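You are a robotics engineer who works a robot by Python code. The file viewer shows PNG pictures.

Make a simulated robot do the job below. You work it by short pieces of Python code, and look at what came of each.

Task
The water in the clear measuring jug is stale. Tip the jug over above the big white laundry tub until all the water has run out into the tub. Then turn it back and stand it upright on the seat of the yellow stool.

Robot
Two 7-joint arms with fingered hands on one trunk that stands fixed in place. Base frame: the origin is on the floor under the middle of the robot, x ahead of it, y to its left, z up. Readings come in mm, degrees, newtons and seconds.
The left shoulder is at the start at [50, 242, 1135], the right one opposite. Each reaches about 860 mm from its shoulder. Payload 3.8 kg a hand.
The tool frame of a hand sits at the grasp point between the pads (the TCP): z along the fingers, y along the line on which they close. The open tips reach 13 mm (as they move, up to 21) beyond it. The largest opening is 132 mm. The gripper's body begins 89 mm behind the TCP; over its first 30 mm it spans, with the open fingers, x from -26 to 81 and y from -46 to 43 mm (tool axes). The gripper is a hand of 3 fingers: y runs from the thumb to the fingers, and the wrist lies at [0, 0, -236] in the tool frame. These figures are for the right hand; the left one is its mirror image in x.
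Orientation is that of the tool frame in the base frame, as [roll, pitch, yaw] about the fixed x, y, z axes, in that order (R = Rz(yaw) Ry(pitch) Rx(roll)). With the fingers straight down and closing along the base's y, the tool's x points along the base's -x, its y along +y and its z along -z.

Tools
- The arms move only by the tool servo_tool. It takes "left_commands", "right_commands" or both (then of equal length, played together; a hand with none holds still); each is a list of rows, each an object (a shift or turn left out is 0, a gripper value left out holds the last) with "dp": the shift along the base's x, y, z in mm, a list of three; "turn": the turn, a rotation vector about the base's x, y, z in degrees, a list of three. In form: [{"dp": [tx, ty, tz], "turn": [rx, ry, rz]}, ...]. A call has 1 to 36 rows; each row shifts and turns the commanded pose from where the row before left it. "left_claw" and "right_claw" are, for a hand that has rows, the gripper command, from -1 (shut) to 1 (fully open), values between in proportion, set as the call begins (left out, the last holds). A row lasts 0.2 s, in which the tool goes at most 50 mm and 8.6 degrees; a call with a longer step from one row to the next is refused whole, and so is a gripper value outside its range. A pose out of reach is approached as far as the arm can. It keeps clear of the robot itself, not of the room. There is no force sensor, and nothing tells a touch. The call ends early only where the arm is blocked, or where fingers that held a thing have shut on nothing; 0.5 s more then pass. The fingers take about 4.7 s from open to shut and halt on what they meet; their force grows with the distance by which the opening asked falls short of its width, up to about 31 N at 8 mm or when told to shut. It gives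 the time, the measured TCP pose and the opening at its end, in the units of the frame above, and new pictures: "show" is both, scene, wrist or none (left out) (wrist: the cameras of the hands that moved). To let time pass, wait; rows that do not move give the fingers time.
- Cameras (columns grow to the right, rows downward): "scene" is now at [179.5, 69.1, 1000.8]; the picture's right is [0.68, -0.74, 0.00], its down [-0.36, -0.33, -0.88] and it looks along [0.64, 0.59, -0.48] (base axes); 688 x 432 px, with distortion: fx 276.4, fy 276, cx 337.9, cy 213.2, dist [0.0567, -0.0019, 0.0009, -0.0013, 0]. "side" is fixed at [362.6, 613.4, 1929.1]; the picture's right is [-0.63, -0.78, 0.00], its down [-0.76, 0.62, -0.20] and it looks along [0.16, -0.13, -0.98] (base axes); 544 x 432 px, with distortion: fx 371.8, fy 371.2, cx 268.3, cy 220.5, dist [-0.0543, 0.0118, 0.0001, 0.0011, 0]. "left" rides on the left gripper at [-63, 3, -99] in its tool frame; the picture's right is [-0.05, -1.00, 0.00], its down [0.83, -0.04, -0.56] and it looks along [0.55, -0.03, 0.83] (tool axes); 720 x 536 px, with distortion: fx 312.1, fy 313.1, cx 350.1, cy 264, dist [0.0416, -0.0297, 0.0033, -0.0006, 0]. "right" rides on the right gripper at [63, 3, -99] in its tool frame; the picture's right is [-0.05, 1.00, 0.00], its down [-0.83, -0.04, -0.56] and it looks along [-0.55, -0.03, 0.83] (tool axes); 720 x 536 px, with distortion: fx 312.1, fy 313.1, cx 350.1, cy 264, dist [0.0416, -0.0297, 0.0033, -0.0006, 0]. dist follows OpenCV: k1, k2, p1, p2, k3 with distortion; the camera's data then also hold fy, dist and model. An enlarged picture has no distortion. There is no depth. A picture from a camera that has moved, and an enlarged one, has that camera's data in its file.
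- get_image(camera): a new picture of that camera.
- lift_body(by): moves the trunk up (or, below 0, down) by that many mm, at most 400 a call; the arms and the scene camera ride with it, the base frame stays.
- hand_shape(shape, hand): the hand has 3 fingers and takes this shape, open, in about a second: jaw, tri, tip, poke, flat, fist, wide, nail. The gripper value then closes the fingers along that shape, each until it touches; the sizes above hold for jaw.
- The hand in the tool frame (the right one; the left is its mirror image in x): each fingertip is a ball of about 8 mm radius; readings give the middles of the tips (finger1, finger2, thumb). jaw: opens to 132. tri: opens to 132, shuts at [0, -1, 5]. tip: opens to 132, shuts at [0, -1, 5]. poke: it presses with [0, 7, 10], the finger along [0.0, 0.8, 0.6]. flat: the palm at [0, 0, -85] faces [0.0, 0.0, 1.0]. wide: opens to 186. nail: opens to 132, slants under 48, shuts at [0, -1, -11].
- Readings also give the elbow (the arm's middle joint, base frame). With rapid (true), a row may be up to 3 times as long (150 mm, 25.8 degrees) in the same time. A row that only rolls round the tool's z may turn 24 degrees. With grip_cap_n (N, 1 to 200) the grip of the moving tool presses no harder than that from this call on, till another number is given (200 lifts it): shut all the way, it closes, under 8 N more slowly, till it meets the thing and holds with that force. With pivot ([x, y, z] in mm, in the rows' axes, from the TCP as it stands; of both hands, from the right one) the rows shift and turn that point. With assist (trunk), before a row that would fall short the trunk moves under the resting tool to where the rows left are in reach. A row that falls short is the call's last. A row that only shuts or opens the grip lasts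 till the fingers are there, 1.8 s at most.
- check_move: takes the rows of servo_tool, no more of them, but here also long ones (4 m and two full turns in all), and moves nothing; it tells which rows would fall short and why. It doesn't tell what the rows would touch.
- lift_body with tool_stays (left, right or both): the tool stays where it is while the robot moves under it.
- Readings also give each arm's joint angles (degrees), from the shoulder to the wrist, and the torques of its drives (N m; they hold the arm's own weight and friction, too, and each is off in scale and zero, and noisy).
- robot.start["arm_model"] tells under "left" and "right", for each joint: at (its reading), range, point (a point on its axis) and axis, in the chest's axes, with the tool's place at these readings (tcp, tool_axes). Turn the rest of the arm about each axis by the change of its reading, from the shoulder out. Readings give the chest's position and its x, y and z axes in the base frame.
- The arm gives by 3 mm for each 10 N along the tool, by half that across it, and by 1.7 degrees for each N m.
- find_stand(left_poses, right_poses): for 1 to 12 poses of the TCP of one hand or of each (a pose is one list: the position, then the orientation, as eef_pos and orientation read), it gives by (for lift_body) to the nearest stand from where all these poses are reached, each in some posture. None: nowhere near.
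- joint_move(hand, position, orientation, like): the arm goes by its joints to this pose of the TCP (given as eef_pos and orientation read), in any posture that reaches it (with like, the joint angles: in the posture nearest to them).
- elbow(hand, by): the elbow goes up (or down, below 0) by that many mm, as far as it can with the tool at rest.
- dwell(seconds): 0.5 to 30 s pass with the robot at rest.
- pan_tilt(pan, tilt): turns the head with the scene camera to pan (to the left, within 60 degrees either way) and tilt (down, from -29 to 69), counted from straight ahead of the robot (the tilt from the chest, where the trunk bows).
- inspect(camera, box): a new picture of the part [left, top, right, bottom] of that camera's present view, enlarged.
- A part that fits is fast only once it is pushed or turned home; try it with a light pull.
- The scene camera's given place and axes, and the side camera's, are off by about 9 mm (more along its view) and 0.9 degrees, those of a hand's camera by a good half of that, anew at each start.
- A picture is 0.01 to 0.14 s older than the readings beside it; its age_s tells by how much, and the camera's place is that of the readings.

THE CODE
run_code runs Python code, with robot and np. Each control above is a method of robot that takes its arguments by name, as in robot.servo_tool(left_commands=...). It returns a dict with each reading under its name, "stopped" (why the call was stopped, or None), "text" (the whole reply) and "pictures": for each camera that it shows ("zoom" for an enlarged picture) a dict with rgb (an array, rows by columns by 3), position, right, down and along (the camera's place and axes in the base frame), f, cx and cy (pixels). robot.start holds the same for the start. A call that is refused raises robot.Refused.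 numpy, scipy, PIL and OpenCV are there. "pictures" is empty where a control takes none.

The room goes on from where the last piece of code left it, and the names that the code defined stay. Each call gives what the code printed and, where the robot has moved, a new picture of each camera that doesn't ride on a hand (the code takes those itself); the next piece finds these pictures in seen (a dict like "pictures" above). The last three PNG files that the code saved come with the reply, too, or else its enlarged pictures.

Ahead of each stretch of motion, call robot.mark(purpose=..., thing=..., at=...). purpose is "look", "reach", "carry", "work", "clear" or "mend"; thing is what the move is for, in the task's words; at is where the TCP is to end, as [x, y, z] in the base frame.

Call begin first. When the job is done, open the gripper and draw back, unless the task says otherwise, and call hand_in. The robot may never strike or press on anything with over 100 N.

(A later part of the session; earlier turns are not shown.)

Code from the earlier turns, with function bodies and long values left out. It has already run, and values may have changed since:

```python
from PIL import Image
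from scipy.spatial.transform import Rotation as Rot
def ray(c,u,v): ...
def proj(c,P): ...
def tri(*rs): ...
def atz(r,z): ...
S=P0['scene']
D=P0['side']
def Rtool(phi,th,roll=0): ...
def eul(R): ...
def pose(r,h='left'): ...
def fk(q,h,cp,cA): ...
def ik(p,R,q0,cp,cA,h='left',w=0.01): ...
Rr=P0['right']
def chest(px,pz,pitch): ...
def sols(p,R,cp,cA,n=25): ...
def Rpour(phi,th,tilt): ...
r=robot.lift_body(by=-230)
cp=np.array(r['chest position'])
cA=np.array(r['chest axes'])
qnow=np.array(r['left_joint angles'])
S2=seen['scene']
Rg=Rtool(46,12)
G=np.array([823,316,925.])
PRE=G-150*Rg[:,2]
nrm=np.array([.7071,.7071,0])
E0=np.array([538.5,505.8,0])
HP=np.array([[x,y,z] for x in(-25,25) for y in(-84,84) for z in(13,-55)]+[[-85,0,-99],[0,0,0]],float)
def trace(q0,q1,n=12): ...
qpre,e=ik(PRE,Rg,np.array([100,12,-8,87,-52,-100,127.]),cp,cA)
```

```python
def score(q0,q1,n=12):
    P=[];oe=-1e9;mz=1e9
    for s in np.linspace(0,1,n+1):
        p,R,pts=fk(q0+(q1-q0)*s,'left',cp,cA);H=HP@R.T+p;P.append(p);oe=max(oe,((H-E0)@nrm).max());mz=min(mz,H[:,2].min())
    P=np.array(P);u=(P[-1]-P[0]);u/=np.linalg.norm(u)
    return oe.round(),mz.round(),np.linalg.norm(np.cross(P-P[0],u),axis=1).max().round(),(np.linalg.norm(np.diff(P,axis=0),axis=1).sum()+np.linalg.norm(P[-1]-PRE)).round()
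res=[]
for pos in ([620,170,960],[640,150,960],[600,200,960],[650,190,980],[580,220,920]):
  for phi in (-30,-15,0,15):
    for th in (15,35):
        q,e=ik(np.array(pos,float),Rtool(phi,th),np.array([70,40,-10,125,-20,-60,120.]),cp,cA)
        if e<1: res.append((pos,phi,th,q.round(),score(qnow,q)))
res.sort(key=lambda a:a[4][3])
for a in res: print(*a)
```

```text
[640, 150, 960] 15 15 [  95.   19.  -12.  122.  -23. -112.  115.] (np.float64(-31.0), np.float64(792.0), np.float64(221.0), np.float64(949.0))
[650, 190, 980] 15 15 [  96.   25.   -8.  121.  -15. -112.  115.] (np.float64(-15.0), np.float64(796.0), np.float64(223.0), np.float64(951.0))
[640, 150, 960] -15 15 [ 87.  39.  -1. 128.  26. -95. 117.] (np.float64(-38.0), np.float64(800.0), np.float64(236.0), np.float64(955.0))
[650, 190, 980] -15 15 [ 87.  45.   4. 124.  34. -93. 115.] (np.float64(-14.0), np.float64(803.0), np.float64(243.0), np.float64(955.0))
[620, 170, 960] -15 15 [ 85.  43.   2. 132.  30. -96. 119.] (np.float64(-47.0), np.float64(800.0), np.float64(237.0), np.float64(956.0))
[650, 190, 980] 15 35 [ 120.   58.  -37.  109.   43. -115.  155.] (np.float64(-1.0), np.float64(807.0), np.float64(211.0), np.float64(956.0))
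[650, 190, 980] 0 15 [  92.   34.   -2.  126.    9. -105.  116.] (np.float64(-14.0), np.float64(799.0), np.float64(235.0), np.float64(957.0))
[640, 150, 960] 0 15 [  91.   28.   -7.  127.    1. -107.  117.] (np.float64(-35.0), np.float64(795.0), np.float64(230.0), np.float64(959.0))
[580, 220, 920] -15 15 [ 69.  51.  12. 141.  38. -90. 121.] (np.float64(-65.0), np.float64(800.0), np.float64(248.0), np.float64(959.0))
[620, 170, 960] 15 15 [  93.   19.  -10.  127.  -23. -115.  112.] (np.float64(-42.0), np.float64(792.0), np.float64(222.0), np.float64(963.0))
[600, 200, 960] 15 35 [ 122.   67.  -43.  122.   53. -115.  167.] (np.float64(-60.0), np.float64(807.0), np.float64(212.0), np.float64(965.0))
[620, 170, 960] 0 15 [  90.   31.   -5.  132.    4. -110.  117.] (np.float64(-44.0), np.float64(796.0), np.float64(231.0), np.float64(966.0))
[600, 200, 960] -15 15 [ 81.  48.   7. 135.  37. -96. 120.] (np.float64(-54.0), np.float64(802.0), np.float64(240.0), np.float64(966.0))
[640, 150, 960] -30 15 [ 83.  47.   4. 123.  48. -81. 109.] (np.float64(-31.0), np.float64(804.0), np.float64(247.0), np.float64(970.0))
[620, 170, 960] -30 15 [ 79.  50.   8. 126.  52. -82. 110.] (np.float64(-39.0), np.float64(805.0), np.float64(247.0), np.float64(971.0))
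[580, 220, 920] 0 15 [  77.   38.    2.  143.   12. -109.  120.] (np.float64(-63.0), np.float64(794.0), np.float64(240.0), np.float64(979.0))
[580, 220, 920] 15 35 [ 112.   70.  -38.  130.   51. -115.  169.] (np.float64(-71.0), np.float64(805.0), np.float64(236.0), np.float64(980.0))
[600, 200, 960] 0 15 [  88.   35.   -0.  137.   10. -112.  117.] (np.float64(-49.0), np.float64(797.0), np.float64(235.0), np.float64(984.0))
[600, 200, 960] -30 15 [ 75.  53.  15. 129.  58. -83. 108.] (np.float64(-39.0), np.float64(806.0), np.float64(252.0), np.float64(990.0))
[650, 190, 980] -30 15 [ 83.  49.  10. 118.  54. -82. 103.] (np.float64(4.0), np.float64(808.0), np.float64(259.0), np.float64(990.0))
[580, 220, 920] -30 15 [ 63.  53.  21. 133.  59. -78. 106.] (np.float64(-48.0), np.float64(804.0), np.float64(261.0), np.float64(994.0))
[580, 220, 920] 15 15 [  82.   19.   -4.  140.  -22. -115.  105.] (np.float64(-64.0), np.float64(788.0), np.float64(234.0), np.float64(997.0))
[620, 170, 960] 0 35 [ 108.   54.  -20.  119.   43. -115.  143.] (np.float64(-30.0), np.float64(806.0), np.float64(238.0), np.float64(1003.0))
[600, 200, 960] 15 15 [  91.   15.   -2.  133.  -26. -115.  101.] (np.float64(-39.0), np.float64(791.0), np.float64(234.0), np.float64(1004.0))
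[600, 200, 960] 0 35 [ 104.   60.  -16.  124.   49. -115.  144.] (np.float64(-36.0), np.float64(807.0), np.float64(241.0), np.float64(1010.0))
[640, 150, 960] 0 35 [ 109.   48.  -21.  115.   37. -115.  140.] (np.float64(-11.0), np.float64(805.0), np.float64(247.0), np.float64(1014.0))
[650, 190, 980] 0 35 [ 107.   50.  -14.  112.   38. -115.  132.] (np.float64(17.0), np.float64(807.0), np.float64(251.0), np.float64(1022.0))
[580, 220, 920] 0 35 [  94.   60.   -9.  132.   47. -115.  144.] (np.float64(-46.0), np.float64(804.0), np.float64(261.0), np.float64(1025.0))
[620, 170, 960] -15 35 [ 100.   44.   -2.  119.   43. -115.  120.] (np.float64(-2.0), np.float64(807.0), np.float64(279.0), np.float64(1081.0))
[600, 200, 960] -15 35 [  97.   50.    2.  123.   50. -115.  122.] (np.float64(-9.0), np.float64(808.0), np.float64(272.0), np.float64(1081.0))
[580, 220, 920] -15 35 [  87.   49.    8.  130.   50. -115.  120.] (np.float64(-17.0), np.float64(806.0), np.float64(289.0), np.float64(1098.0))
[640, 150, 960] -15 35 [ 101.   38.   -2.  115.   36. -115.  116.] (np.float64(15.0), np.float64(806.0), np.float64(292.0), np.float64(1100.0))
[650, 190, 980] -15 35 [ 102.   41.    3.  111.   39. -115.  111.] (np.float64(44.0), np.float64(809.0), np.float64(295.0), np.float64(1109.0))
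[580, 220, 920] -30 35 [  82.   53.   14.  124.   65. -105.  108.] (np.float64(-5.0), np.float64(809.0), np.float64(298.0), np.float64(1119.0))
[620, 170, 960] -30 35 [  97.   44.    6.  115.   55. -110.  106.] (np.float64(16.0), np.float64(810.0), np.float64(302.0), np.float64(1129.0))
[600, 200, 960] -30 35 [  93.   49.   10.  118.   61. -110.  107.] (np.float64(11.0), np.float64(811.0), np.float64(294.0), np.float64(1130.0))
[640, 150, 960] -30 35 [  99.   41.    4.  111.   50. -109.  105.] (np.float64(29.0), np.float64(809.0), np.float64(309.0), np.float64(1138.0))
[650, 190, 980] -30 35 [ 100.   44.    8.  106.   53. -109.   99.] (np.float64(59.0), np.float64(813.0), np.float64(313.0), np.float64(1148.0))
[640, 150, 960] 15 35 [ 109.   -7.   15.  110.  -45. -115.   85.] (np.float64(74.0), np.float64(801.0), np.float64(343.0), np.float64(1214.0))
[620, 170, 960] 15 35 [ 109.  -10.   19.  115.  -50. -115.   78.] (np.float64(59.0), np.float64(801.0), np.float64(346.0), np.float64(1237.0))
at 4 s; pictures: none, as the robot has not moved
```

```python
from scipy.optimize import minimize
def sc2(q0,q1,n=8):
    P=[];oe=-1e9;mz=1e9;ang=0;Rl=None
    for s in np.linspace(0,1,n+1):
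        p,R,pts=fk(q0+(q1-q0)*s,'left',cp,cA);H=HP@R.T+p;P.append(p);oe=max(oe,((H-E0)@nrm).max());mz=min(mz,H[:,2].min())
        if Rl is not None: ang+=Rot.from_matrix(R@Rl.T).magnitude()
        Rl=R
    ang+=Rot.from_matrix(Rg@Rl.T).magnitude()
    P=np.array(P);u=(P[-1]-P[0]);u/=np.linalg.norm(u)
    return oe,mz,np.linalg.norm(np.cross(P-P[0],u),axis=1).max(),np.linalg.norm(np.diff(P,axis=0),axis=1).sum()+np.linalg.norm(P[-1]-PRE),np.degrees(ang),pts[3],P[:,2].min()
def cost(q):
    oe,mz,dev,Ln,ang,el,pz=sc2(qnow,q)
    return Ln+2*ang+.3*max(0,oe+70)**2+.3*max(0,770-mz)**2+.3*max(0,dev-150)**2+.1*max(0,200-el[1])**2+.3*max(0,815-pz)**2
bd=[(40,140),(-5,80),(-60,80),(60,130),(-110,30),(-100,-35),(40,150)]
for q0 in ([95,15,20,100,-70,-50,100],[80,35,10,115,-50,-40,90]):
    s=minimize(cost,np.array(q0,float),bounds=bd,method='L-BFGS-B',options=dict(maxiter=60,eps=1e-3))
    p,R,_=fk(s.x,'left',cp,cA);print(s.x.round(),s.fun,sc2(qnow,s.x),p.round(),R.round(2))
qm=s.x;trace(qnow,qm)
```

```text
[ 67.  52. -20. 111. -59. -35. 127.] 1176.1982839323264 (np.float64(-68.97870263693405), np.float64(768.5103254456018), np.float64(84.18235691331031), np.float64(498.40136695770354), np.float64(338.40913170003745), array([300.28914498, 432.1435446 , 720.54466778]), np.float64(821.7987451808631)) [697. 200. 951.] [[ 0.42 -0.41  0.81]
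 [ 0.83  0.53 -0.16]
 [-0.37  0.74  0.56]]
[ 67.  56. -22. 111. -58. -35. 128.] 1176.572712295259 (np.float64(-69.36680858357369), np.float64(768.7959877666572), np.float64(85.48181828347167), np.float64(498.71447792696665), np.float64(338.6515306599649), array([299.71116016, 444.46270759, 734.11031456]), np.float64(821.8598364424954)) [697. 200. 950.] [[ 0.42 -0.4   0.81]
 [ 0.84  0.51 -0.19]
 [-0.34  0.77  0.55]]
0.0 [316. 345. 843.] z [-0.32  0.   -0.95] over edge -183.0 minz 823.0 wr [ 391.  345. 1067.] el [182. 542. 986.] dev 0.0
0.08 [350. 306. 826.] z [-0.21 -0.24 -0.95] over edge -171.0 minz 792.0 wr [ 399.  364. 1049.] el [181. 549. 962.] dev 37.0
0.17 [389. 269. 821.] z [-0.08 -0.47 -0.88] over edge -157.0 minz 773.0 wr [ 408.  379. 1029.] el [183. 553. 937.] dev 64.0
0.25 [430. 236. 828.] z [ 0.05 -0.65 -0.76] over edge -151.0 minz 769.0 wr [ 418.  390. 1007.] el [187. 554. 912.] dev 80.0
0.33 [472. 211. 842.] z [ 0.19 -0.78 -0.6 ] over edge -152.0 minz 781.0 wr [428. 395. 983.] el [193. 552. 887.] dev 86.0
0.42 [514. 193. 863.] z [ 0.32 -0.86 -0.41] over edge -139.0 minz 810.0 wr [439. 395. 959.] el [201. 548. 862.] dev 83.0
0.5 [553. 182. 885.] z [ 0.43 -0.88 -0.21] over edge -119.0 minz 823.0 wr [451. 389. 935.] el [212. 541. 838.] dev 74.0
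0.58 [589. 179. 907.] z [ 0.54 -0.84 -0.02] over edge -99.0 minz 825.0 wr [462. 378. 911.] el [224. 531. 816.] dev 61.0
0.67 [621. 180. 926.] z [ 0.62 -0.77  0.16] over edge -81.0 minz 836.0 wr [474. 361. 888.] el [237. 519. 795.] dev 46.0
0.75 [648. 185. 940.] z [ 0.69 -0.65  0.31] over edge -73.0 minz 848.0 wr [484. 339. 868.] el [252. 504. 776.] dev 31.0
0.83 [670. 191. 949.] z [ 0.75 -0.51  0.42] over edge -68.0 minz 847.0 wr [493. 312. 849.] el [267. 486. 760.] dev 18.0
0.92 [687. 197. 952.] z [ 0.79 -0.35  0.5 ] over edge -72.0 minz 852.0 wr [500. 280. 834.] el [284. 466. 746.] dev 8.0
1.0 [697. 200. 950.] z [ 0.81 -0.19  0.55] over edge -69.0 minz 847.0 wr [505. 245. 821.] el [300. 444. 734.] dev 0.0
at 4 s; pictures: none, as the robot has not moved
```

```python
def ease(n):
    t=np.linspace(0,1,n+1);return t*t*(3-2*t)
robot.mark(purpose='clear',thing='way to the clear measuring jug',at=[365,-200,867])
s=np.diff(ease(9))
r=robot.servo_tool(right_commands=[{'dp':[0,float(-270*a),0]} for a in s]);print(r['stopped'],r['right_eef_pos'],r['right_elbow'],r['left_eef_pos'])
qm=np.array([68,47,-19,112,-58,-42,126.])
print(sc2(qnow,qm))
pm,Rm,_=fk(qm,'left',cp,cA)
robot.mark(purpose='reach',thing='clear measuring jug',at=[823,316,925])
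r=robot.joint_move(hand='left',position=pm.round(1).tolist(),orientation=eul(Rm),like=qm.tolist());print(r['text'])
W1=robot.get_image(camera='left')['pictures']['left'];Image.fromarray(W1['rgb']).save('w1.png')
```

```text
None [364.4, -198.8, 866.7] [313.5, -480.7, 1009.7] [315.3, 344.9, 843.7]
(np.float64(-64.12126063862347), np.float64(771.3641106789655), np.float64(90.59260651760617), np.float64(514.7038113977995), np.float64(337.39640269685685), array([308.54981167, 408.56776203, 706.15008061]), np.float64(822.7507973794925))
Traceback (most recent call last):
  File "code13", line 11, in <module>
    r=robot.joint_move(hand='left',position=pm.round(1).tolist(),orientation=eul(Rm),like=qm.tolist());print(r['text'])
Refused: it found no way there; nothing moved
at 6 s; pictures: scene, side
```

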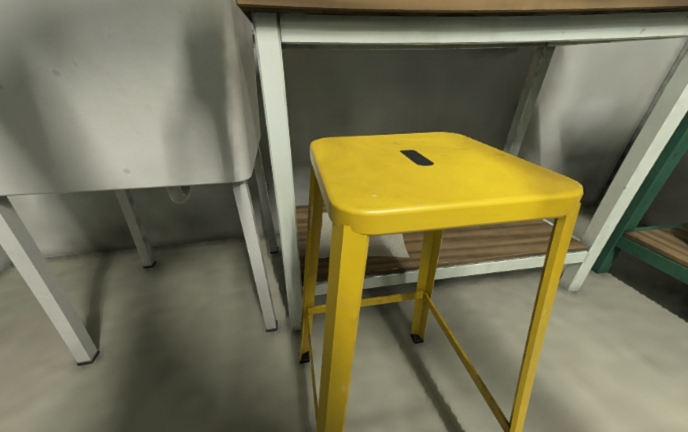

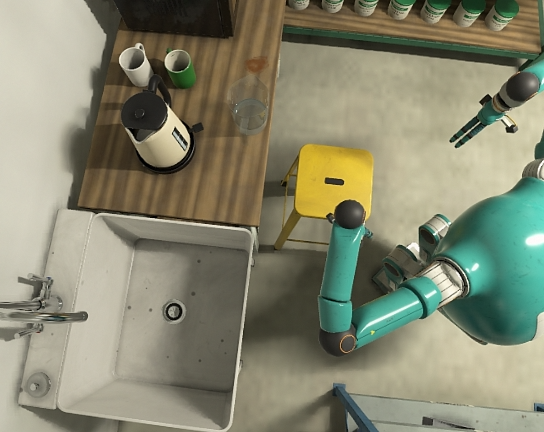

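```python
print(r['text'])
cp=np.array(r['chest position']);cA=np.array(r['chest axes']);qnow=np.array(r['left_joint angles'])
def cost(q):
    oe,mz,dev,Ln,ang,el,pz=sc2(qnow,q,12)
    return Ln+2*ang+.3*max(0,oe+70)**2+.3*max(0,800-mz)**2+.3*max(0,dev-120)**2+.1*max(0,200-el[1])**2+.3*max(0,838-pz)**2
bd=[(40,140),(-5,80),(-60,80),(60,130),(-110,30),(-100,-40),(40,140)]
s=minimize(cost,np.array([80,45,-10,112,-55,-42,120.]),bounds=bd,method='L-BFGS-B',options=dict(maxiter=60,eps=1e-3))
qm2=s.x;print(qm2.round());trace(qnow,qm2)
p0,R0=pose(r)
for q in (qm,qm2):
    p,R,_=fk(q,'left',cp,cA)
    print(robot.check_move(left_commands=[{'dp':(p-p0).tolist(),'turn':Rot.from_matrix(R@R0.T).as_rotvec(degrees=True).tolist()}])['text'])
def rows_from(poses):
    return [{'dp':(b[0]-a[0]).tolist(),'turn':Rot.from_matrix(b[1]@a[1].T).as_rotvec(degrees=True).tolist()} for a,b in zip(poses[:-1],poses[1:])]
ps=[(p0,R0)]+[fk(qnow+(qm2-qnow)*s,'left',cp,cA)[:2] for s in np.linspace(0,1,13)[1:]]
c=robot.check_move(left_commands=rows_from(ps+[(PRE,Rg),(G,Rg)]));print(c)
```

```text
t: 6.2
left_eef_pos: [315.3, 344.9, 843.7]
left_orientation: [179.9, -18.6, 179.9]
left_grip_width: 131.9
left_shape: jaw
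left_fingertips: [[-11.7, 74.5, 6.1], [12.4, 74.8, 4.3], [-0.3, -75.6, 4.4]]
left_joint angles: [27.9, 107.3, 36.7, 121.8, -49.0, 115.2, -36.1]
left_joint torques: [5.56, 11.1, 4.74, -1.16, 0.3, 0.16, -0.09]
left_elbow: [179.7, 542.6, 988.5]
right_eef_pos: [364.4, -198.8, 866.7]
right_orientation: [179.7, -0.1, 180.0]
right_grip_width: 131.9
right_shape: jaw
right_fingertips: [[11.8, 74.1, 4.5], [-12.6, 73.7, 5.2], [0.3, -75.1, 3.6]]
right_joint angles: [131.4, 85.3, -51.7, 131.6, 124.7, -105.3, -5.9]
right_joint torques: [9.1, 0.3, 4.47, -3.4, 0.14, -0.16, -0.07]
right_elbow: [313.5, -480.7, 1009.7]
right joints allow a turn about the tool's z of: [180.0, -170.0]
trunk travel left (down, up): [-207.0, 275.0]
chest position: [72.6, -0.9, 914.2]
chest axes: [[0.7902, 0.0, -0.6128], [0.0, 1.0, 0.0001], [0.6128, -0.0001, 0.7902]]
head pan, tilt: [34.4, 29.0]
[ 84.  76. -38. 115. -19. -40. 102.]
0.0 [315. 344. 844.] z [-0.32  0.   -0.95] over edge -184.0 minz 823.0 wr [ 391.  343. 1068.] el [181. 541. 986.] dev 0.0
0.08 [340. 296. 833.] z [-0.24 -0.25 -0.94] over edge -186.0 minz 798.0 wr [ 398.  355. 1054.] el [182. 545. 971.] dev 42.0
0.17 [369. 249. 837.] z [-0.16 -0.48 -0.86] over edge -183.0 minz 787.0 wr [ 406.  364. 1040.] el [186. 548. 956.] dev 76.0
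0.25 [402. 208. 852.] z [-0.05 -0.68 -0.73] over edge -184.0 minz 792.0 wr [ 415.  369. 1025.] el [191. 549. 940.] dev 100.0
0.33 [437. 176. 876.] z [ 0.06 -0.83 -0.56] over edge -190.0 minz 813.0 wr [ 424.  371. 1009.] el [199. 548. 925.] dev 115.0
0.42 [475. 153. 905.] z [ 0.17 -0.91 -0.37] over edge -195.0 minz 849.0 wr [434. 369. 993.] el [208. 546. 911.] dev 122.0
0.5 [514. 141. 934.] z [ 0.29 -0.94 -0.18] over edge -172.0 minz 870.0 wr [445. 363. 977.] el [219. 543. 898.] dev 120.0
0.58 [553. 138. 960.] z [ 0.42 -0.91 -0.01] over edge -149.0 minz 877.0 wr [455. 353. 962.] el [232. 538. 886.] dev 112.0
0.67 [592. 143. 980.] z [ 0.54 -0.83  0.13] over edge -123.0 minz 889.0 wr [465. 340. 948.] el [247. 531. 876.] dev 97.0
0.75 [629. 153. 990.] z [ 0.65 -0.72  0.24] over edge -105.0 minz 904.0 wr [475. 323. 935.] el [262. 523. 868.] dev 78.0
0.83 [663. 166. 992.] z [ 0.76 -0.58  0.29] over edge -87.0 minz 893.0 wr [483. 304. 923.] el [279. 513. 861.] dev 54.0
0.92 [692. 180. 984.] z [ 0.85 -0.43  0.3 ] over edge -75.0 minz 885.0 wr [491. 282. 912.] el [295. 501. 857.] dev 28.0
1.0 [714. 193. 969.] z [ 0.92 -0.27  0.28] over edge -69.0 minz 870.0 wr [496. 258. 903.] el [312. 489. 856.] dev 0.0
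left hand would fall short: row 1 (row 1: joint 2, 5 at its end (1 is at the shoulder); short by 97.0 mm and 35.0 degrees; another posture of the arm reaches the last pose; with assist the robot looks for a place from which the rows are in reach)
left fingertips at the last pose, as now bent (base frame): [[658.0, 244.0, 1023.0], [667.0, 262.0, 1011.0], [727.0, 159.0, 921.0]]
left hand would fall short: row 1 (row 1: joint 5 at its end (1 is at the shoulder); short by 85.0 mm and 28.0 degrees; another posture of the arm reaches the last pose; with assist the robot looks for a place from which the rows are in reach)
left fingertips at the last pose, as now bent (base frame): [[699.0, 197.0, 1042.0], [707.0, 219.0, 1038.0], [734.0, 175.0, 898.0]]
{'stopped': None, 'text': 'left hand would fall short: row 13, 14 (row 13: joint 2, 5 at its end (1 is at the shoulder); short by 14.0 mm and 68.0 degrees; another posture of the arm reaches the last pose; with assist the robot looks for a place from which the rows are in reach)\nleft fingertips at the last pose, as now bent (base frame): [[776.0, 373.0, 935.0], [772.0, 369.0, 912.0], [880.0, 266.0, 924.0]]', 'left hand would fall short': 'row 13, 14 (row 13: joint 2, 5 at its end (1 is at the shoulder); short by 14.0 mm and 68.0 degrees; another posture of the arm reaches the last pose; with assist the robot looks for a place from which the rows are in reach)', 'left fingertips at the last pose, as now bent (base frame)': [[776.0, 373.0, 935.0], [772.0, 369.0, 912.0], [880.0, 266.0, 924.0]], 'pictures': {}}
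at 6 s; pictures: scene, side
```

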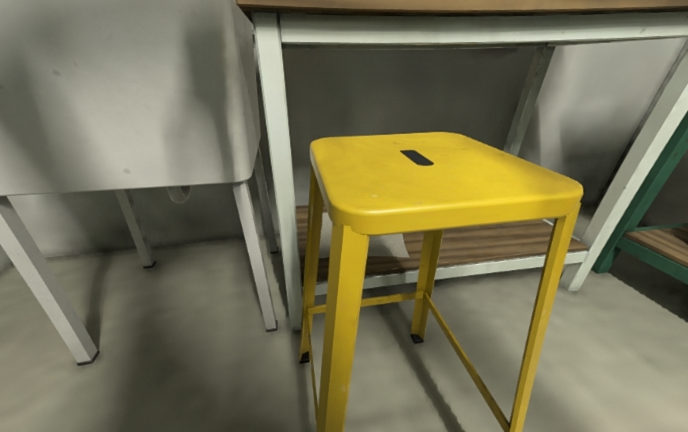

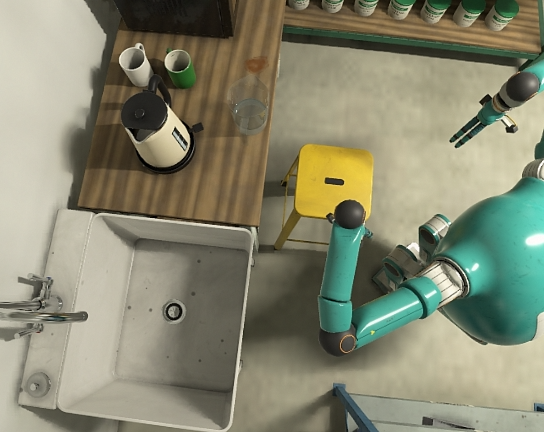

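```python
pm,Rm,_=fk(qm2,'left',cp,cA)
robot.mark(purpose='reach',thing='clear measuring jug',at=[823,316,925])
r=robot.joint_move(hand='left',position=pm.round(1).tolist(),orientation=eul(Rm),like=qm2.round(1).tolist());print(r['text'])
W1=robot.get_image(camera='left')['pictures']['left'];Image.fromarray(W1['rgb']).save('w1.png')
```

```text
Traceback (most recent call last):
  File "code15", line 4, in <module>
    r=robot.joint_move(hand='left',position=pm.round(1).tolist(),orientation=eul(Rm),like=qm2.round(1).tolist());print(r['text'])
Refused: it found no way there; nothing moved
at 6 s; pictures: scene, side
```

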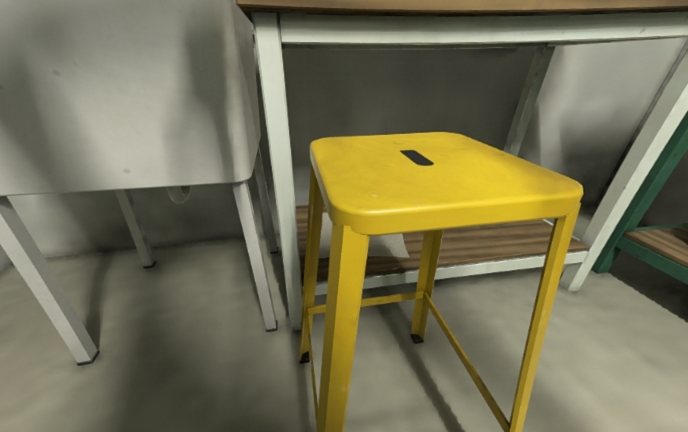

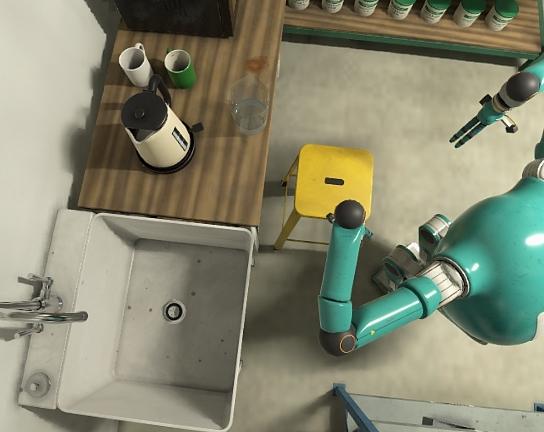

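```python
def jpath(qs,ns):
    out=[]
    for a,b,n in zip(qs[:-1],qs[1:],ns):
        out+=[fk(a+(b-a)*s,'left',cp,cA)[:2] for s in np.linspace(0,1,n+1)[1:]]
    return out
TUB=np.array([425,895,990.])
tail=[(PRE,Rg),(G,Rg),(G+[-20,-20,65],Rg),(np.array([600,550,990.]),Rg),(TUB,Rtool(50,12)),(TUB,Rpour(50,12,125))]
def chk(ps):
    c=robot.check_move(left_commands=rows_from(ps));return c.get('left hand would fall short','ok')
for q in (qm,qm2,np.array([80,50,0,110,-49,-45,30.]),np.array([80,40,10,105,-49,-50,60.]),np.array([70,70,10,115,-49,-40,-20.]),np.array([85,30,10,105,-55,-50,100.])):
    print(q.round(),chk([(p0,R0)]+jpath([qnow,q,qpre],[14,10])+tail))
```

```text
[ 68.  47. -19. 112. -58. -42. 126.] ok
[ 84.  76. -38. 115. -19. -40. 102.] row 18, 19, 20, 21, 22, 23, 24, 25, 26, 27, 28, 29, 30 (row 18: joint 2, 5 at its end (1 is at the shoulder); short by 6.0 mm and 4.0 degrees; another posture of the arm reaches the last pose; with assist the robot looks for a place from which the rows are in reach)
[ 80.  50.   0. 110. -49. -45.  30.] ok
[ 80.  40.  10. 105. -49. -50.  60.] row 24, 25, 28 (row 24: joint 1, 2 at its end (1 is at the shoulder); short by 12.0 mm and 2.0 degrees; another posture of the arm reaches the last pose; with assist the robot looks for a place from which the rows are in reach)
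[ 70.  70.  10. 115. -49. -40. -20.] ok
[ 85.  30.  10. 105. -55. -50. 100.] ok
at 6 s; pictures: scene, side
```

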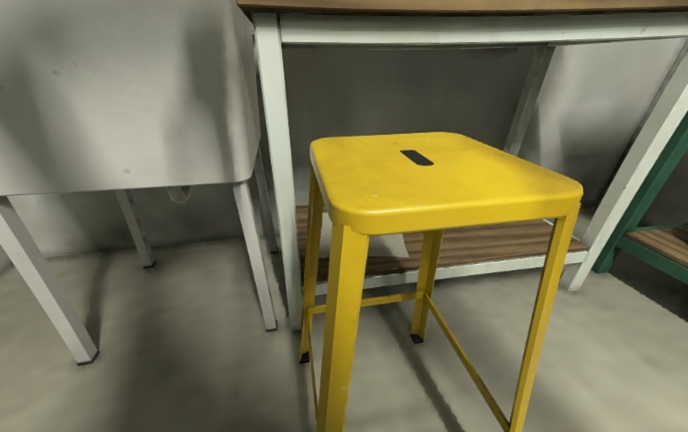

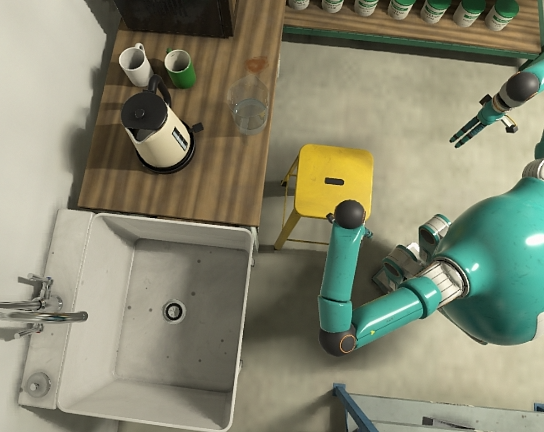

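```python
STL=np.array([533,175,715.])
def ang(ps): return round(sum(np.linalg.norm(a['turn']) for a in rows_from(ps))),round(sum(np.linalg.norm(a['dp']) for a in rows_from(ps)))
print('direct',chk([(p0,R0)]+tail))
for q in (qm,np.array([80,50,0,110,-49,-45,30.]),np.array([70,70,10,115,-49,-40,-20.]),np.array([85,30,10,105,-55,-50,100.]),np.array([68,47,-19,112,-58,-42,60.]),np.array([62,47,-10,118,-55,-42,70.])):
    ps=[(p0,R0)]+jpath([qnow,q,qpre],[14,10])
    oe=max(((HP@R.T+p-E0)@nrm).max() for p,R in ps)
    print(q.round(),ang(ps),round(oe),chk(ps+tail+[(TUB,Rpour(50,12,a)) for a in (145,165,185,205)]))
```

```text
direct row 1, 2, 3, 4, 6 (row 1: joint 2 at its end (1 is at the shoulder); short by 136.0 mm and 32.0 degrees; another posture of the arm reaches the last pose; with assist the robot looks for a place from which the rows are in reach)
[ 68.  47. -19. 112. -58. -42. 126.] (340, 648) -4 ok
[ 80.  50.   0. 110. -49. -45.  30.] (343, 934) 66 ok
[ 70.  70.  10. 115. -49. -40. -20.] (373, 1173) 104 ok
[ 85.  30.  10. 105. -55. -50. 100.] (333, 941) 64 ok
[ 68.  47. -19. 112. -58. -42.  60.] (335, 648) 5 ok
[ 62.  47. -10. 118. -55. -42.  70.] (332, 694) 17 ok
at 6 s; pictures: scene, side
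```

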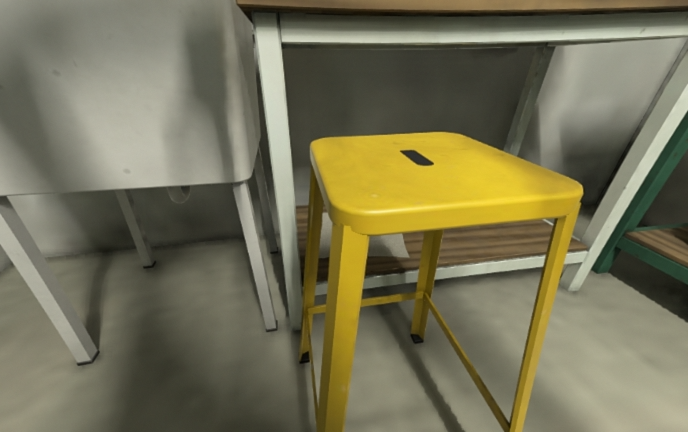

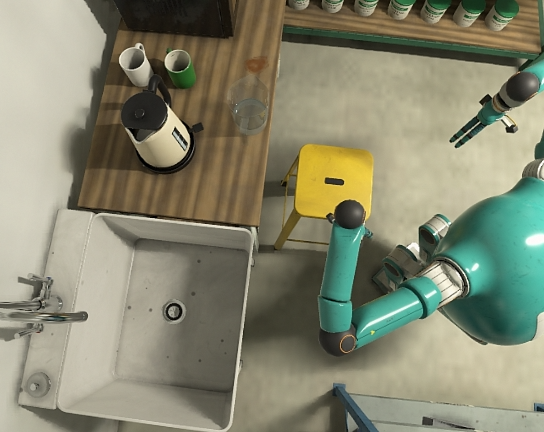

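```python
from scipy.spatial.transform import Slerp
from scipy.ndimage import gaussian_filter1d
def smoothpath(ps,sig):
    P=np.array([p for p,R in ps]);Q=Rot.from_matrix([R for p,R in ps]).as_quat()
    for i in range(1,len(Q)):
        if Q[i]@Q[i-1]<0: Q[i]*=-1
    def sm(A):
        n=len(A);B=np.vstack([2*A[0]-A[:0:-1],A,2*A[-1]-A[-2::-1]])
        return gaussian_filter1d(B,sig,axis=0)[n-1:2*n-1]
    return list(zip(sm(P),Rot.from_quat(sm(Q)).as_matrix()))
def timed(ps,vp,va,ramp=3):
    P=np.array([p for p,R in ps]);Rs=Rot.from_matrix([R for p,R in ps])
    d=np.maximum(np.linalg.norm(np.diff(P,axis=0),axis=1)/vp,np.degrees((Rs[1:]*Rs[:-1].inv()).magnitude())/va)+1e-9
    s=np.r_[0,np.cumsum(d)];n=int(np.ceil(s[-1]+ramp))
    k=np.arange(n)+.5;w=np.minimum(1,np.minimum(k,n-k)/ramp);w=np.sin(w*np.pi/2)**2*.9+.1*w
    while s[-1]*w.max()/w.sum()>1.001:
        n+=1;k=np.arange(n)+.5;w=np.minimum(1,np.minimum(k,n-k)/ramp);w=np.sin(w*np.pi/2)**2*.9+.1*w
    t=np.clip(np.r_[0,np.cumsum(w)]/w.sum()*s[-1],0,s[-1])
    return list(zip(np.stack([np.interp(t,s,P[:,i]) for i in range(3)],1),Slerp(s,Rs)(t).as_matrix()))
cands={}
for nm,q,sig in [('a',[68,47,-19,112,-58,-42,90],4),('b',[68,47,-19,112,-58,-42,90],8),('c',[68,47,-19,112,-58,-42,90],12),('d',[68,47,-19,112,-58,-42,90],16)]:
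    ps=smoothpath([(p0,R0)]+jpath([qnow,np.array(q,float),qpre],[36,20]),sig)
    n=len(ps);t=np.linspace(0,1,n)[:,None]
    B=[p0,np.array([450,200,830.]),np.array([640,125,975.]),PRE]
    P=(1-t)**3*B[0]+3*t*(1-t)**2*B[1]+3*t*t*(1-t)*B[2]+t**3*B[3]
    ps=[(P[i],ps[i][1]) for i in range(n)]
    oe=max(((HP@R.T+p-E0)@nrm).max() for p,R in ps);mz=min((HP@R.T+p)[:,2].min() for p,R in ps)
    tp=timed(ps,40,8.3,2);cands[nm]=tp
    print(nm,ang(ps),round(oe),round(mz),len(tp)-1,chk(tp[:-1:2]+tail+[(TUB,Rpour(50,12,205))]))
```

```text
a (330, 486) -60 777 42 row 26, 27 (row 26: joint 5, 7 at its end (1 is at the shoulder); short by 1.0 mm and 92.0 degrees; another posture of the arm reaches the last pose; with assist the robot looks for a place from which the rows are in reach)
b (323, 486) -60 775 41 row 16 (row 16: the arm would meet the robot's body; short by 22.0 mm and 16.0 degrees; another posture of the arm reaches the last pose; with assist the robot looks for a place from which the rows are in reach)
c (314, 486) -60 771 40 row 25, 26 (row 25: joint 5, 7 at its end (1 is at the shoulder); short by 2.0 mm and 89.0 degrees; another posture of the arm reaches the last pose; with assist the robot looks for a place from which the rows are in reach)
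d (305, 486) -60 766 39 row 13, 14, 15, 16, 17, 18, 19, 20, 21, 22, 23, 24, 25, 26 (row 13: joint 1, 2 at its end (1 is at the shoulder); short by 17.0 mm and 11.0 degrees; another posture of the arm reaches the last pose; with assist the robot looks for a place from which the rows are in reach)
at 6 s; pictures: scene, side
```

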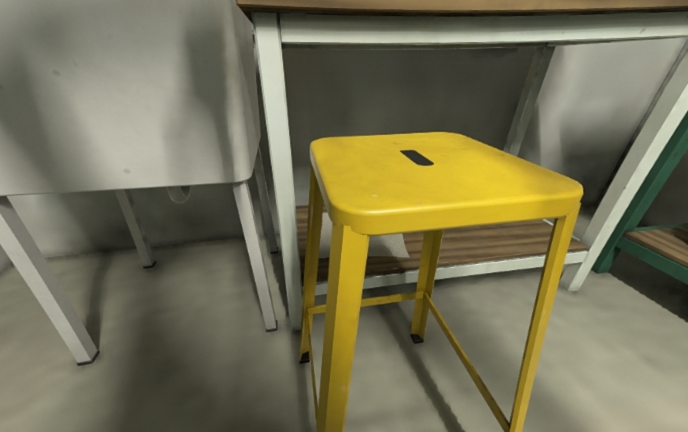

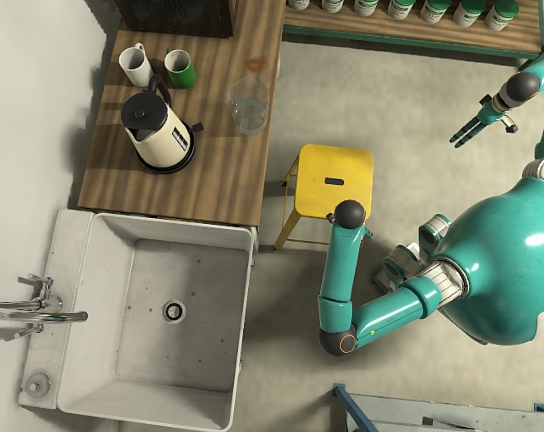

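```python
def go(ps,**kw):
    rows=rows_from(ps);out=None
    for i in range(0,len(rows),36):
        out=robot.servo_tool(left_commands=rows[i:i+36],**kw)
        if out['stopped']: break
    return out
def brief(r): print(r['t'],r['stopped'],r['left_eef_pos'],r['left_orientation'],r['left_grip_width'],r['left_joint angles'],r['left_elbow'],r['left_joint torques'],r['chest position'])
qa=np.array([68,47,-19,112,-58,-42,126.])
ps=[(p0,R0)]+jpath([qnow,qnow+(qa-qnow)*.42],[15])
tp=timed(ps,40,8.3,2);print(len(tp),chk(tp))
robot.mark(purpose='reach',thing='clear measuring jug',at=[823,316,925])
r=go(tp);brief(r)
cp=np.array(r['chest position']);cA=np.array(r['chest axes']);qnow=np.array(r['left_joint angles']);p0,R0=pose(r)
trace(qnow,qpre);trace(qnow,qa,6)
```

```text
17 ok
9.8 None [521.2, 183.9, 883.0] [-132.1, -63.8, -119.7] 131.9 [32.7, 100.1, 12.3, 117.0, -25.3, 36.4, 9.6] [183.7, 553.1, 936.6] [6.94, 11.68, 6.75, 0.07, 0.48, -0.45, -0.03] [72.6, -0.9, 914.2]
0.0 [520. 184. 884.] z [ 0.35 -0.89 -0.3 ] over edge -141.0 minz 830.0 wr [437. 394. 954.] el [183. 551. 937.] dev 0.0
0.08 [575. 210. 933.] z [ 0.55 -0.83 -0.06] over edge -86.0 minz 857.0 wr [445. 407. 948.] el [189. 552. 897.] dev 33.0
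0.17 [620. 248. 978.] z [ 0.69 -0.7   0.16] over edge -40.0 minz 878.0 wr [457. 414. 939.] el [201. 546. 859.] dev 73.0
0.25 [ 656.  291. 1013.] z [ 0.78 -0.52  0.36] over edge 19.0 minz 901.0 wr [472. 413. 929.] el [219. 533. 823.] dev 114.0
0.33 [ 683.  333. 1035.] z [ 0.82 -0.3   0.49] over edge 66.0 minz 926.0 wr [490. 403. 918.] el [243. 513. 791.] dev 151.0
0.42 [ 705.  369. 1043.] z [ 0.83 -0.06  0.56] over edge 99.0 minz 942.0 wr [510. 384. 911.] el [269. 486. 765.] dev 180.0
0.5 [ 723.  394. 1039.] z [0.81 0.16 0.56] over edge 118.0 minz 936.0 wr [531. 356. 907.] el [298. 453. 746.] dev 196.0
0.58 [ 739.  403. 1025.] z [0.79 0.35 0.5 ] over edge 121.0 minz 922.0 wr [551. 320. 908.] el [327. 414. 734.] dev 197.0
0.67 [ 750.  395. 1007.] z [0.77 0.51 0.39] over edge 109.0 minz 909.0 wr [568. 275. 916.] el [354. 370. 730.] dev 183.0
0.75 [756. 369. 988.] z [0.75 0.61 0.25] over edge 82.0 minz 905.0 wr [579. 223. 930.] el [377. 324. 734.] dev 154.0
0.83 [755. 327. 972.] z [0.73 0.68 0.09] over edge 42.0 minz 910.0 wr [583. 166. 951.] el [395. 274. 745.] dev 112.0
0.92 [744. 272. 961.] z [ 0.71  0.71 -0.06] over edge -4.0 minz 919.0 wr [577. 105. 976.] el [407. 224. 761.] dev 60.0
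1.0 [720. 209. 956.] z [ 0.68  0.7  -0.21] over edge -62.0 minz 929.0 wr [ 560.   43. 1006.] el [410. 174. 782.] dev 0.0
0.0 [520. 184. 884.] z [ 0.35 -0.89 -0.3 ] over edge -141.0 minz 830.0 wr [437. 394. 954.] el [183. 551. 937.] dev 0.0
0.17 [574. 203. 902.] z [ 0.55 -0.83 -0.09] over edge -94.0 minz 827.0 wr [444. 399. 924.] el [189. 552. 887.] dev 15.0
0.33 [618. 221. 918.] z [ 0.69 -0.71  0.11] over edge -57.0 minz 827.0 wr [455. 390. 893.] el [203. 542. 839.] dev 28.0
0.5 [652. 233. 932.] z [ 0.78 -0.56  0.28] over edge -31.0 minz 843.0 wr [468. 365. 865.] el [224. 523. 794.] dev 36.0
0.67 [676. 235. 944.] z [ 0.82 -0.39  0.42] over edge -29.0 minz 841.0 wr [483. 326. 843.] el [250. 493. 756.] dev 34.0
0.83 [689. 226. 955.] z [ 0.82 -0.2   0.53] over edge -50.0 minz 853.0 wr [494. 274. 831.] el [279. 454. 727.] dev 23.0
1.0 [690. 206. 967.] z [ 0.81 -0.03  0.59] over edge -65.0 minz 869.0 wr [500. 213. 828.] el [308. 407. 707.] dev 0.0
at 10 s; pictures: scene, side
```

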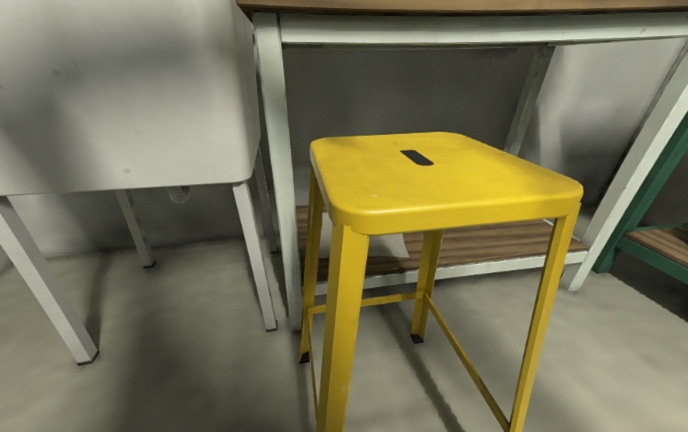

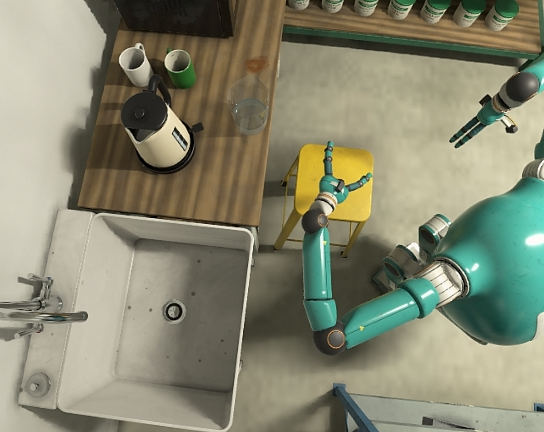

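```python
def cost(q):
    oe,mz,dev,Ln,an,el,pz=sc2(qnow,q,8)
    return Ln+2*an+.3*max(0,oe+75)**2+.3*max(0,810-mz)**2+.3*max(0,dev-80)**2+.1*max(0,200-el[1])**2+.02*np.sum((q-qpre)[[0,1,2,4,5]]**2)
bd=[(40,140),(-5,80),(-60,80),(60,128),(-110,30),(-90,-50),(40,140)]
s=minimize(cost,np.array([80,45,-10,120,-20,-60,100.]),bounds=bd,method='L-BFGS-B',options=dict(maxiter=60,eps=1e-3))
qm3=s.x;print(qm3.round(),sc2(qnow,qm3));trace(qnow,qm3,8);print(fk(qm3,'left',cp,cA)[1].round(2))
```

```text
[ 59.  30. -13. 128. -50. -50.  91.] (np.float64(-72.63743534894292), np.float64(816.6295131588367), np.float64(13.38321484706884), np.float64(242.1059376664763), np.float64(225.74204267926297), array([265.36197498, 343.8278507 , 635.97529129]), np.float64(884.2358274276063))
0.0 [520. 184. 884.] z [ 0.35 -0.89 -0.3 ] over edge -141.0 minz 830.0 wr [437. 394. 954.] el [183. 551. 937.] dev 0.0
0.12 [551. 189. 896.] z [ 0.49 -0.86 -0.11] over edge -116.0 minz 824.0 wr [435. 394. 922.] el [185. 553. 888.] dev 5.0
0.25 [578. 196. 909.] z [ 0.6  -0.79  0.07] over edge -99.0 minz 817.0 wr [435. 383. 891.] el [190. 547. 839.] dev 8.0
0.38 [599. 202. 920.] z [ 0.69 -0.68  0.24] over edge -85.0 minz 818.0 wr [436. 363. 864.] el [199. 531. 792.] dev 11.0
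0.5 [614. 207. 930.] z [ 0.75 -0.54  0.37] over edge -73.0 minz 829.0 wr [437. 335. 841.] el [210. 507. 749.] dev 13.0
0.62 [625. 210. 937.] z [ 0.8  -0.38  0.47] over edge -73.0 minz 837.0 wr [436. 300. 826.] el [224. 476. 711.] dev 13.0
0.75 [629. 210. 941.] z [ 0.83 -0.21  0.52] over edge -84.0 minz 838.0 wr [434. 259. 818.] el [238. 437. 678.] dev 12.0
0.88 [629. 206. 942.] z [ 0.85 -0.04  0.53] over edge -106.0 minz 839.0 wr [428. 215. 818.] el [253. 393. 653.] dev 8.0
1.0 [623. 197. 941.] z [0.87 0.11 0.48] over edge -127.0 minz 842.0 wr [418. 171. 826.] el [265. 344. 636.] dev 0.0
[[ 0.18 -0.46  0.87]
 [ 0.84  0.53  0.11]
 [-0.51  0.71  0.48]]
at 10 s; pictures: none, as the robot has not moved
```

```python
for q in ([75,42,-18,122,-32,-60,105],[80,42,-22,124,-22,-70,110],[85,40,-24,122,-20,-80,118],[88,36,-24,120,-22,-88,122]):
    q=np.array(q,float);p,R,pts=fk(q,'left',cp,cA);print(q,[np.round(a) for a in sc2(qnow,q)],p.round(),R[:,2].round(2),R[:,0].round(2),pts[5].round())
```

```text
[ 75.  42. -18. 122. -32. -60. 105.] [np.float64(-49.0), np.float64(830.0), np.float64(43.0), np.float64(295.0), np.float64(232.0), array([339., 374., 714.]), np.float64(884.0)] [675. 184. 991.] [0.91 0.06 0.4 ] [ 0.26  0.67 -0.69] [459. 169. 896.]
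[ 80.  42. -22. 124. -22. -70. 110.] [np.float64(-52.0), np.float64(830.0), np.float64(70.0), np.float64(340.0), np.float64(237.0), array([357., 364., 731.]), np.float64(884.0)] [674. 152. 976.] [0.97 0.02 0.26] [ 0.2   0.54 -0.82] [446. 146. 916.]
[ 85.  40. -24. 122. -20. -80. 118.] [np.float64(-37.0), np.float64(830.0), np.float64(88.0), np.float64(374.0), np.float64(240.0), array([376., 345., 745.]), np.float64(884.0)] [681. 150. 972.] [0.98 0.1  0.16] [ 0.11  0.38 -0.92] [449. 126. 935.]
[ 88.  36. -24. 120. -22. -88. 122.] [np.float64(-21.0), np.float64(830.0), np.float64(103.0), np.float64(402.0), np.float64(240.0), array([387., 320., 748.]), np.float64(884.0)] [682. 154. 969.] [0.98 0.2  0.09] [ 0.03  0.25 -0.97] [451. 107. 949.]
at 10 s; pictures: none, as the robot has not moved
```

```python
qm3=np.array([70,38,-19,126,-35,-58,104.]);print(sc2(qnow,qm3))
pm,Rm,_=fk(qm3,'left',cp,cA)
r=robot.joint_move(hand='left',position=pm.round(1).tolist(),orientation=eul(Rm),like=qm3.tolist());brief(r)
W1=robot.get_image(camera='left')['pictures']['left'];Image.fromarray(W1['rgb']).save('w1.png')
```

```text
(np.float64(-68.23185932054167), np.float64(830.4121654782871), np.float64(46.18210293554951), np.float64(288.9165958764622), np.float64(233.0910075772696), array([318.72319005, 361.98777046, 684.89225034]), np.float64(884.2358274276063))
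Traceback (most recent call last):
  File "code22", line 4, in <module>
    r=robot.joint_move(hand='left',position=pm.round(1).tolist(),orientation=eul(Rm),like=qm3.tolist());brief(r)
Refused: it found no way there; nothing moved
at 10 s; pictures: scene, side
```

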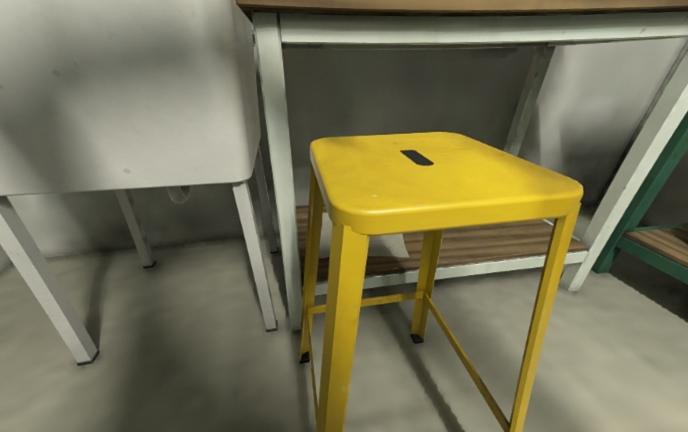

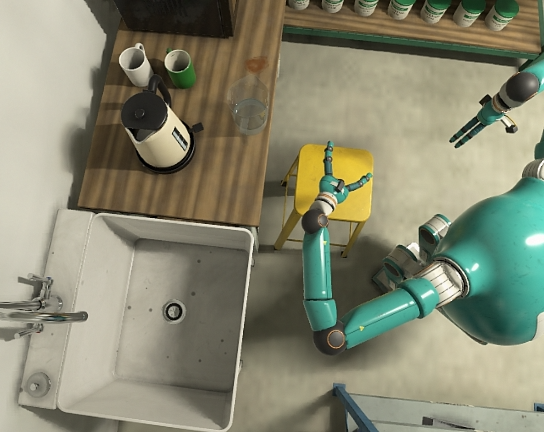

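```python
def pullback(ps,lim=-55,sig=4):
    ex=np.array([max(0,((HP@R.T+p-E0)@nrm).max()-lim) for p,R in ps])
    n=len(ex);B=np.r_[-ex[:0:-1],ex,-ex[-2::-1]];e=gaussian_filter1d(B,sig)[n-1:2*n-1]
    return [(p-nrm*a,R) for (p,R),a in zip(ps,e)]
cands={}
for nm,q in [('a',[70,38,-19,126,-35,-58,104]),('b',[68,47,-19,112,-58,-42,90]),('c',[50,70,-5,122,-25,-40,50]),('d',[60,55,-12,124,-28,-50,70]),('e',[45,80,0,124,-25,-35,30]),('f',[75,42,-18,122,-32,-60,105])]:
    ps=smoothpath([(p0,R0)]+jpath([qnow,np.array(q,float),qpre],[24,24])[:-1]+[(PRE,Rg)],4)
    ps=pullback(ps)
    oe=max(((HP@R.T+p-E0)@nrm).max() for p,R in ps);mz=min((HP@R.T+p)[:,2].min() for p,R in ps)
    tp=timed(ps,40,8.4,1);cands[nm]=tp
    print(nm,ang(ps),round(oe),round(mz),len(tp)-1,chk(tp[:-1][:30]+tail[:-1]+[(TUB,Rpour(50,12,125)),(TUB,Rpour(50,12,205))]))
```

```text
a (229, 257) -50 828 29 ok
b (224, 290) -48 821 28 ok
c (230, 310) -46 829 29 ok
d (226, 262) -46 829 28 ok
e (235, 372) -43 829 29 ok
f (228, 276) -50 829 29 ok
at 10 s; pictures: scene, side
```

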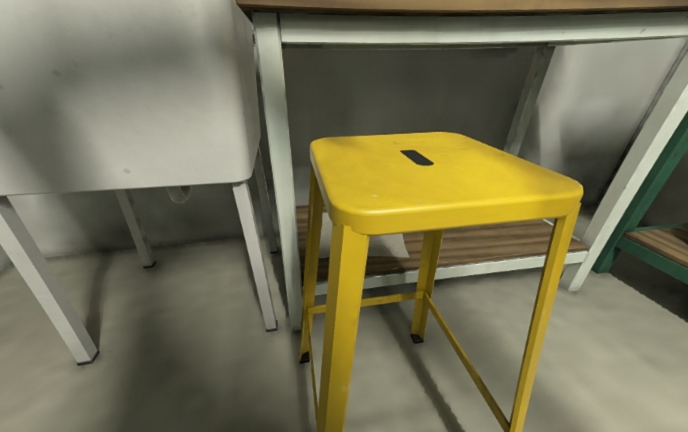

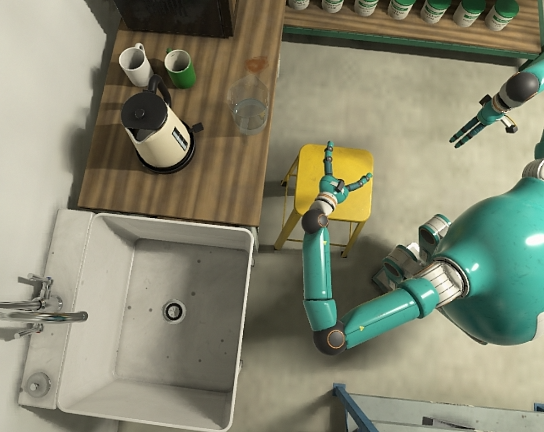

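```python
robot.mark(purpose='reach',thing='clear measuring jug',at=[823,316,925])
r=go(cands['d'],show='wrist');brief(r)
W1=r['pictures']['left'];Image.fromarray(W1['rgb']).save('w1.png')
```

```text
14.2 stopped in row 20 (left hand): the arm was blocked; the commanded pose is now the measured one [668.4, 255.5, 947.3] [69.1, 23.7, 97.7] 131.9 [66.6, 7.9, 7.9, 123.1, -34.0, -45.6, 43.5] [283.4, 223.0, 626.3] [14.9, 2.52, -0.34, 3.92, -0.12, 0.79, -0.05] [72.5, -0.1, 912.9]
at 14 s; pictures: scene, side, w1.png
```

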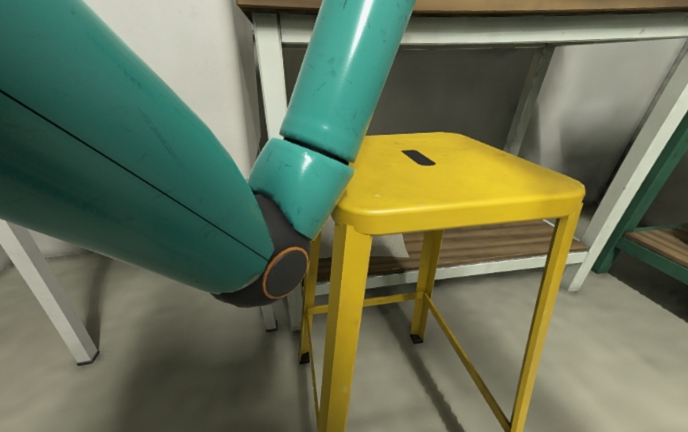

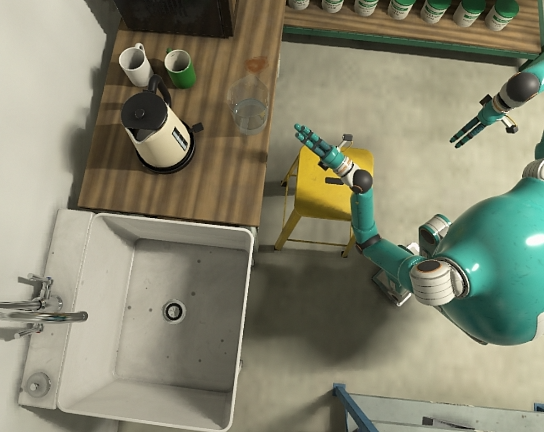

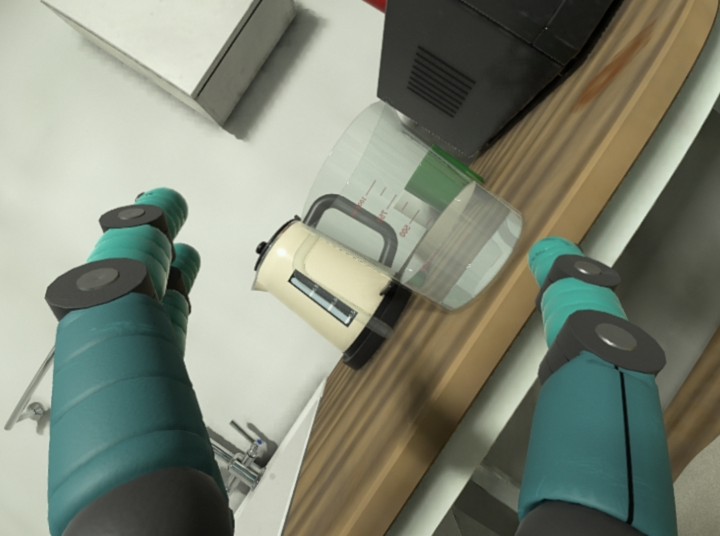

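```python
print(r['text'])
cp=np.array(r['chest position']);cA=np.array(r['chest axes']);qnow=np.array(r['left_joint angles']);p0,R0=pose(r)
p,R,pts=fk(qnow,'left',cp,cA);print(pts.round())
for i in range(16,29): print(i,cands['d'][i][0].round(),eul(cands['d'][i][1]),(cands['d'][i][0]-236*cands['d'][i][1][:,2]).round())
a=D['rgb'][130:270,260:400];b=seen['side']['rgb'][130:270,260:400]
Image.fromarray(np.hstack([a,b,np.clip(np.abs(a.astype(int)-b)*3,0,255).astype('uint8')])).resize((1260,420),Image.BICUBIC).save('cmp.png')
z=robot.inspect(camera='scene',box=[240,110,440,310]);Image.fromarray(z['pictures']['zoom']['rgb']).save('z.png')
```

```text
t: 14.2
left_eef_pos: [668.4, 255.5, 947.3]
left_orientation: [69.1, 23.7, 97.7]
left_grip_width: 131.9
left_shape: jaw
left_fingertips: [[-11.7, 74.5, 6.1], [12.4, 74.8, 4.3], [-0.3, -75.6, 4.4]]
left_joint angles: [66.6, 7.9, 7.9, 123.1, -34.0, -45.6, 43.5]
left_joint torques: [14.9, 2.52, -0.34, 3.92, -0.12, 0.79, -0.05]
left_elbow: [283.4, 223.0, 626.3]
right_eef_pos: [364.1, -198.5, 868.2]
right_orientation: [179.9, -0.1, 179.8]
right_grip_width: 131.9
right_shape: jaw
right_fingertips: [[11.8, 74.1, 4.5], [-12.6, 73.7, 5.2], [0.3, -75.1, 3.6]]
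right_joint angles: [131.4, 85.2, -51.7, 131.6, 124.6, -105.4, -5.8]
right_joint torques: [9.11, 1.61, 4.79, -3.4, 0.17, -0.04, -0.12]
right_elbow: [312.2, -478.5, 1006.7]
left joints allow a turn about the tool's z of: [330.0, -180.0]
trunk travel left (down, up): [-207.0, 275.0]
chest position: [72.5, -0.1, 912.9]
chest axes: [[0.7908, -0.0001, -0.6121], [0.0, 1.0, -0.0002], [0.6121, 0.0001, 0.7908]]
head pan, tilt: [34.4, 29.0]
stopped in row 20 (left hand): the arm was blocked; the commanded pose is now the measured one
[[ 88. 174. 901.]
 [110. 239. 898.]
 [155. 235. 813.]
 [284. 223. 626.]
 [356. 211. 694.]
 [454. 192. 870.]
 [504. 207. 888.]]
16 [656. 242. 942.] [67.76, 2.92, 91.99] [438. 229. 853.]
17 [661. 247. 944.] [68.29, 11.01, 94.12] [444. 214. 858.]
18 [667. 251. 946.] [68.71, 19.06, 96.49] [452. 199. 865.]
19 [672. 255. 949.] [69.18, 27.07, 99.05] [461. 183. 875.]
20 [677. 258. 952.] [69.87, 35.06, 101.82] [470. 167. 885.]
21 [682. 258. 953.] [70.99, 43.04, 104.91] [480. 150. 897.]
22 [687. 256. 954.] [72.84, 50.97, 108.62] [491. 133. 910.]
23 [693. 252. 955.] [75.95, 58.8, 113.52] [502. 116. 925.]
24 [699. 247. 954.] [81.52, 66.42, 120.85] [515. 100. 940.]
25 [706. 239. 954.] [92.63, 73.49, 133.76] [528.  84. 957.]
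26 [712. 229. 955.] [117.68, 78.95, 160.69] [542.  68. 976.]
27 [718. 217. 956.] [161.55, 79.81, -153.46] [555.  52. 995.]
28 [721. 210. 956.] [-180.0, 78.0, -134.0] [ 561.   44. 1005.]
at 14 s; pictures: cmp.png, z.png
```

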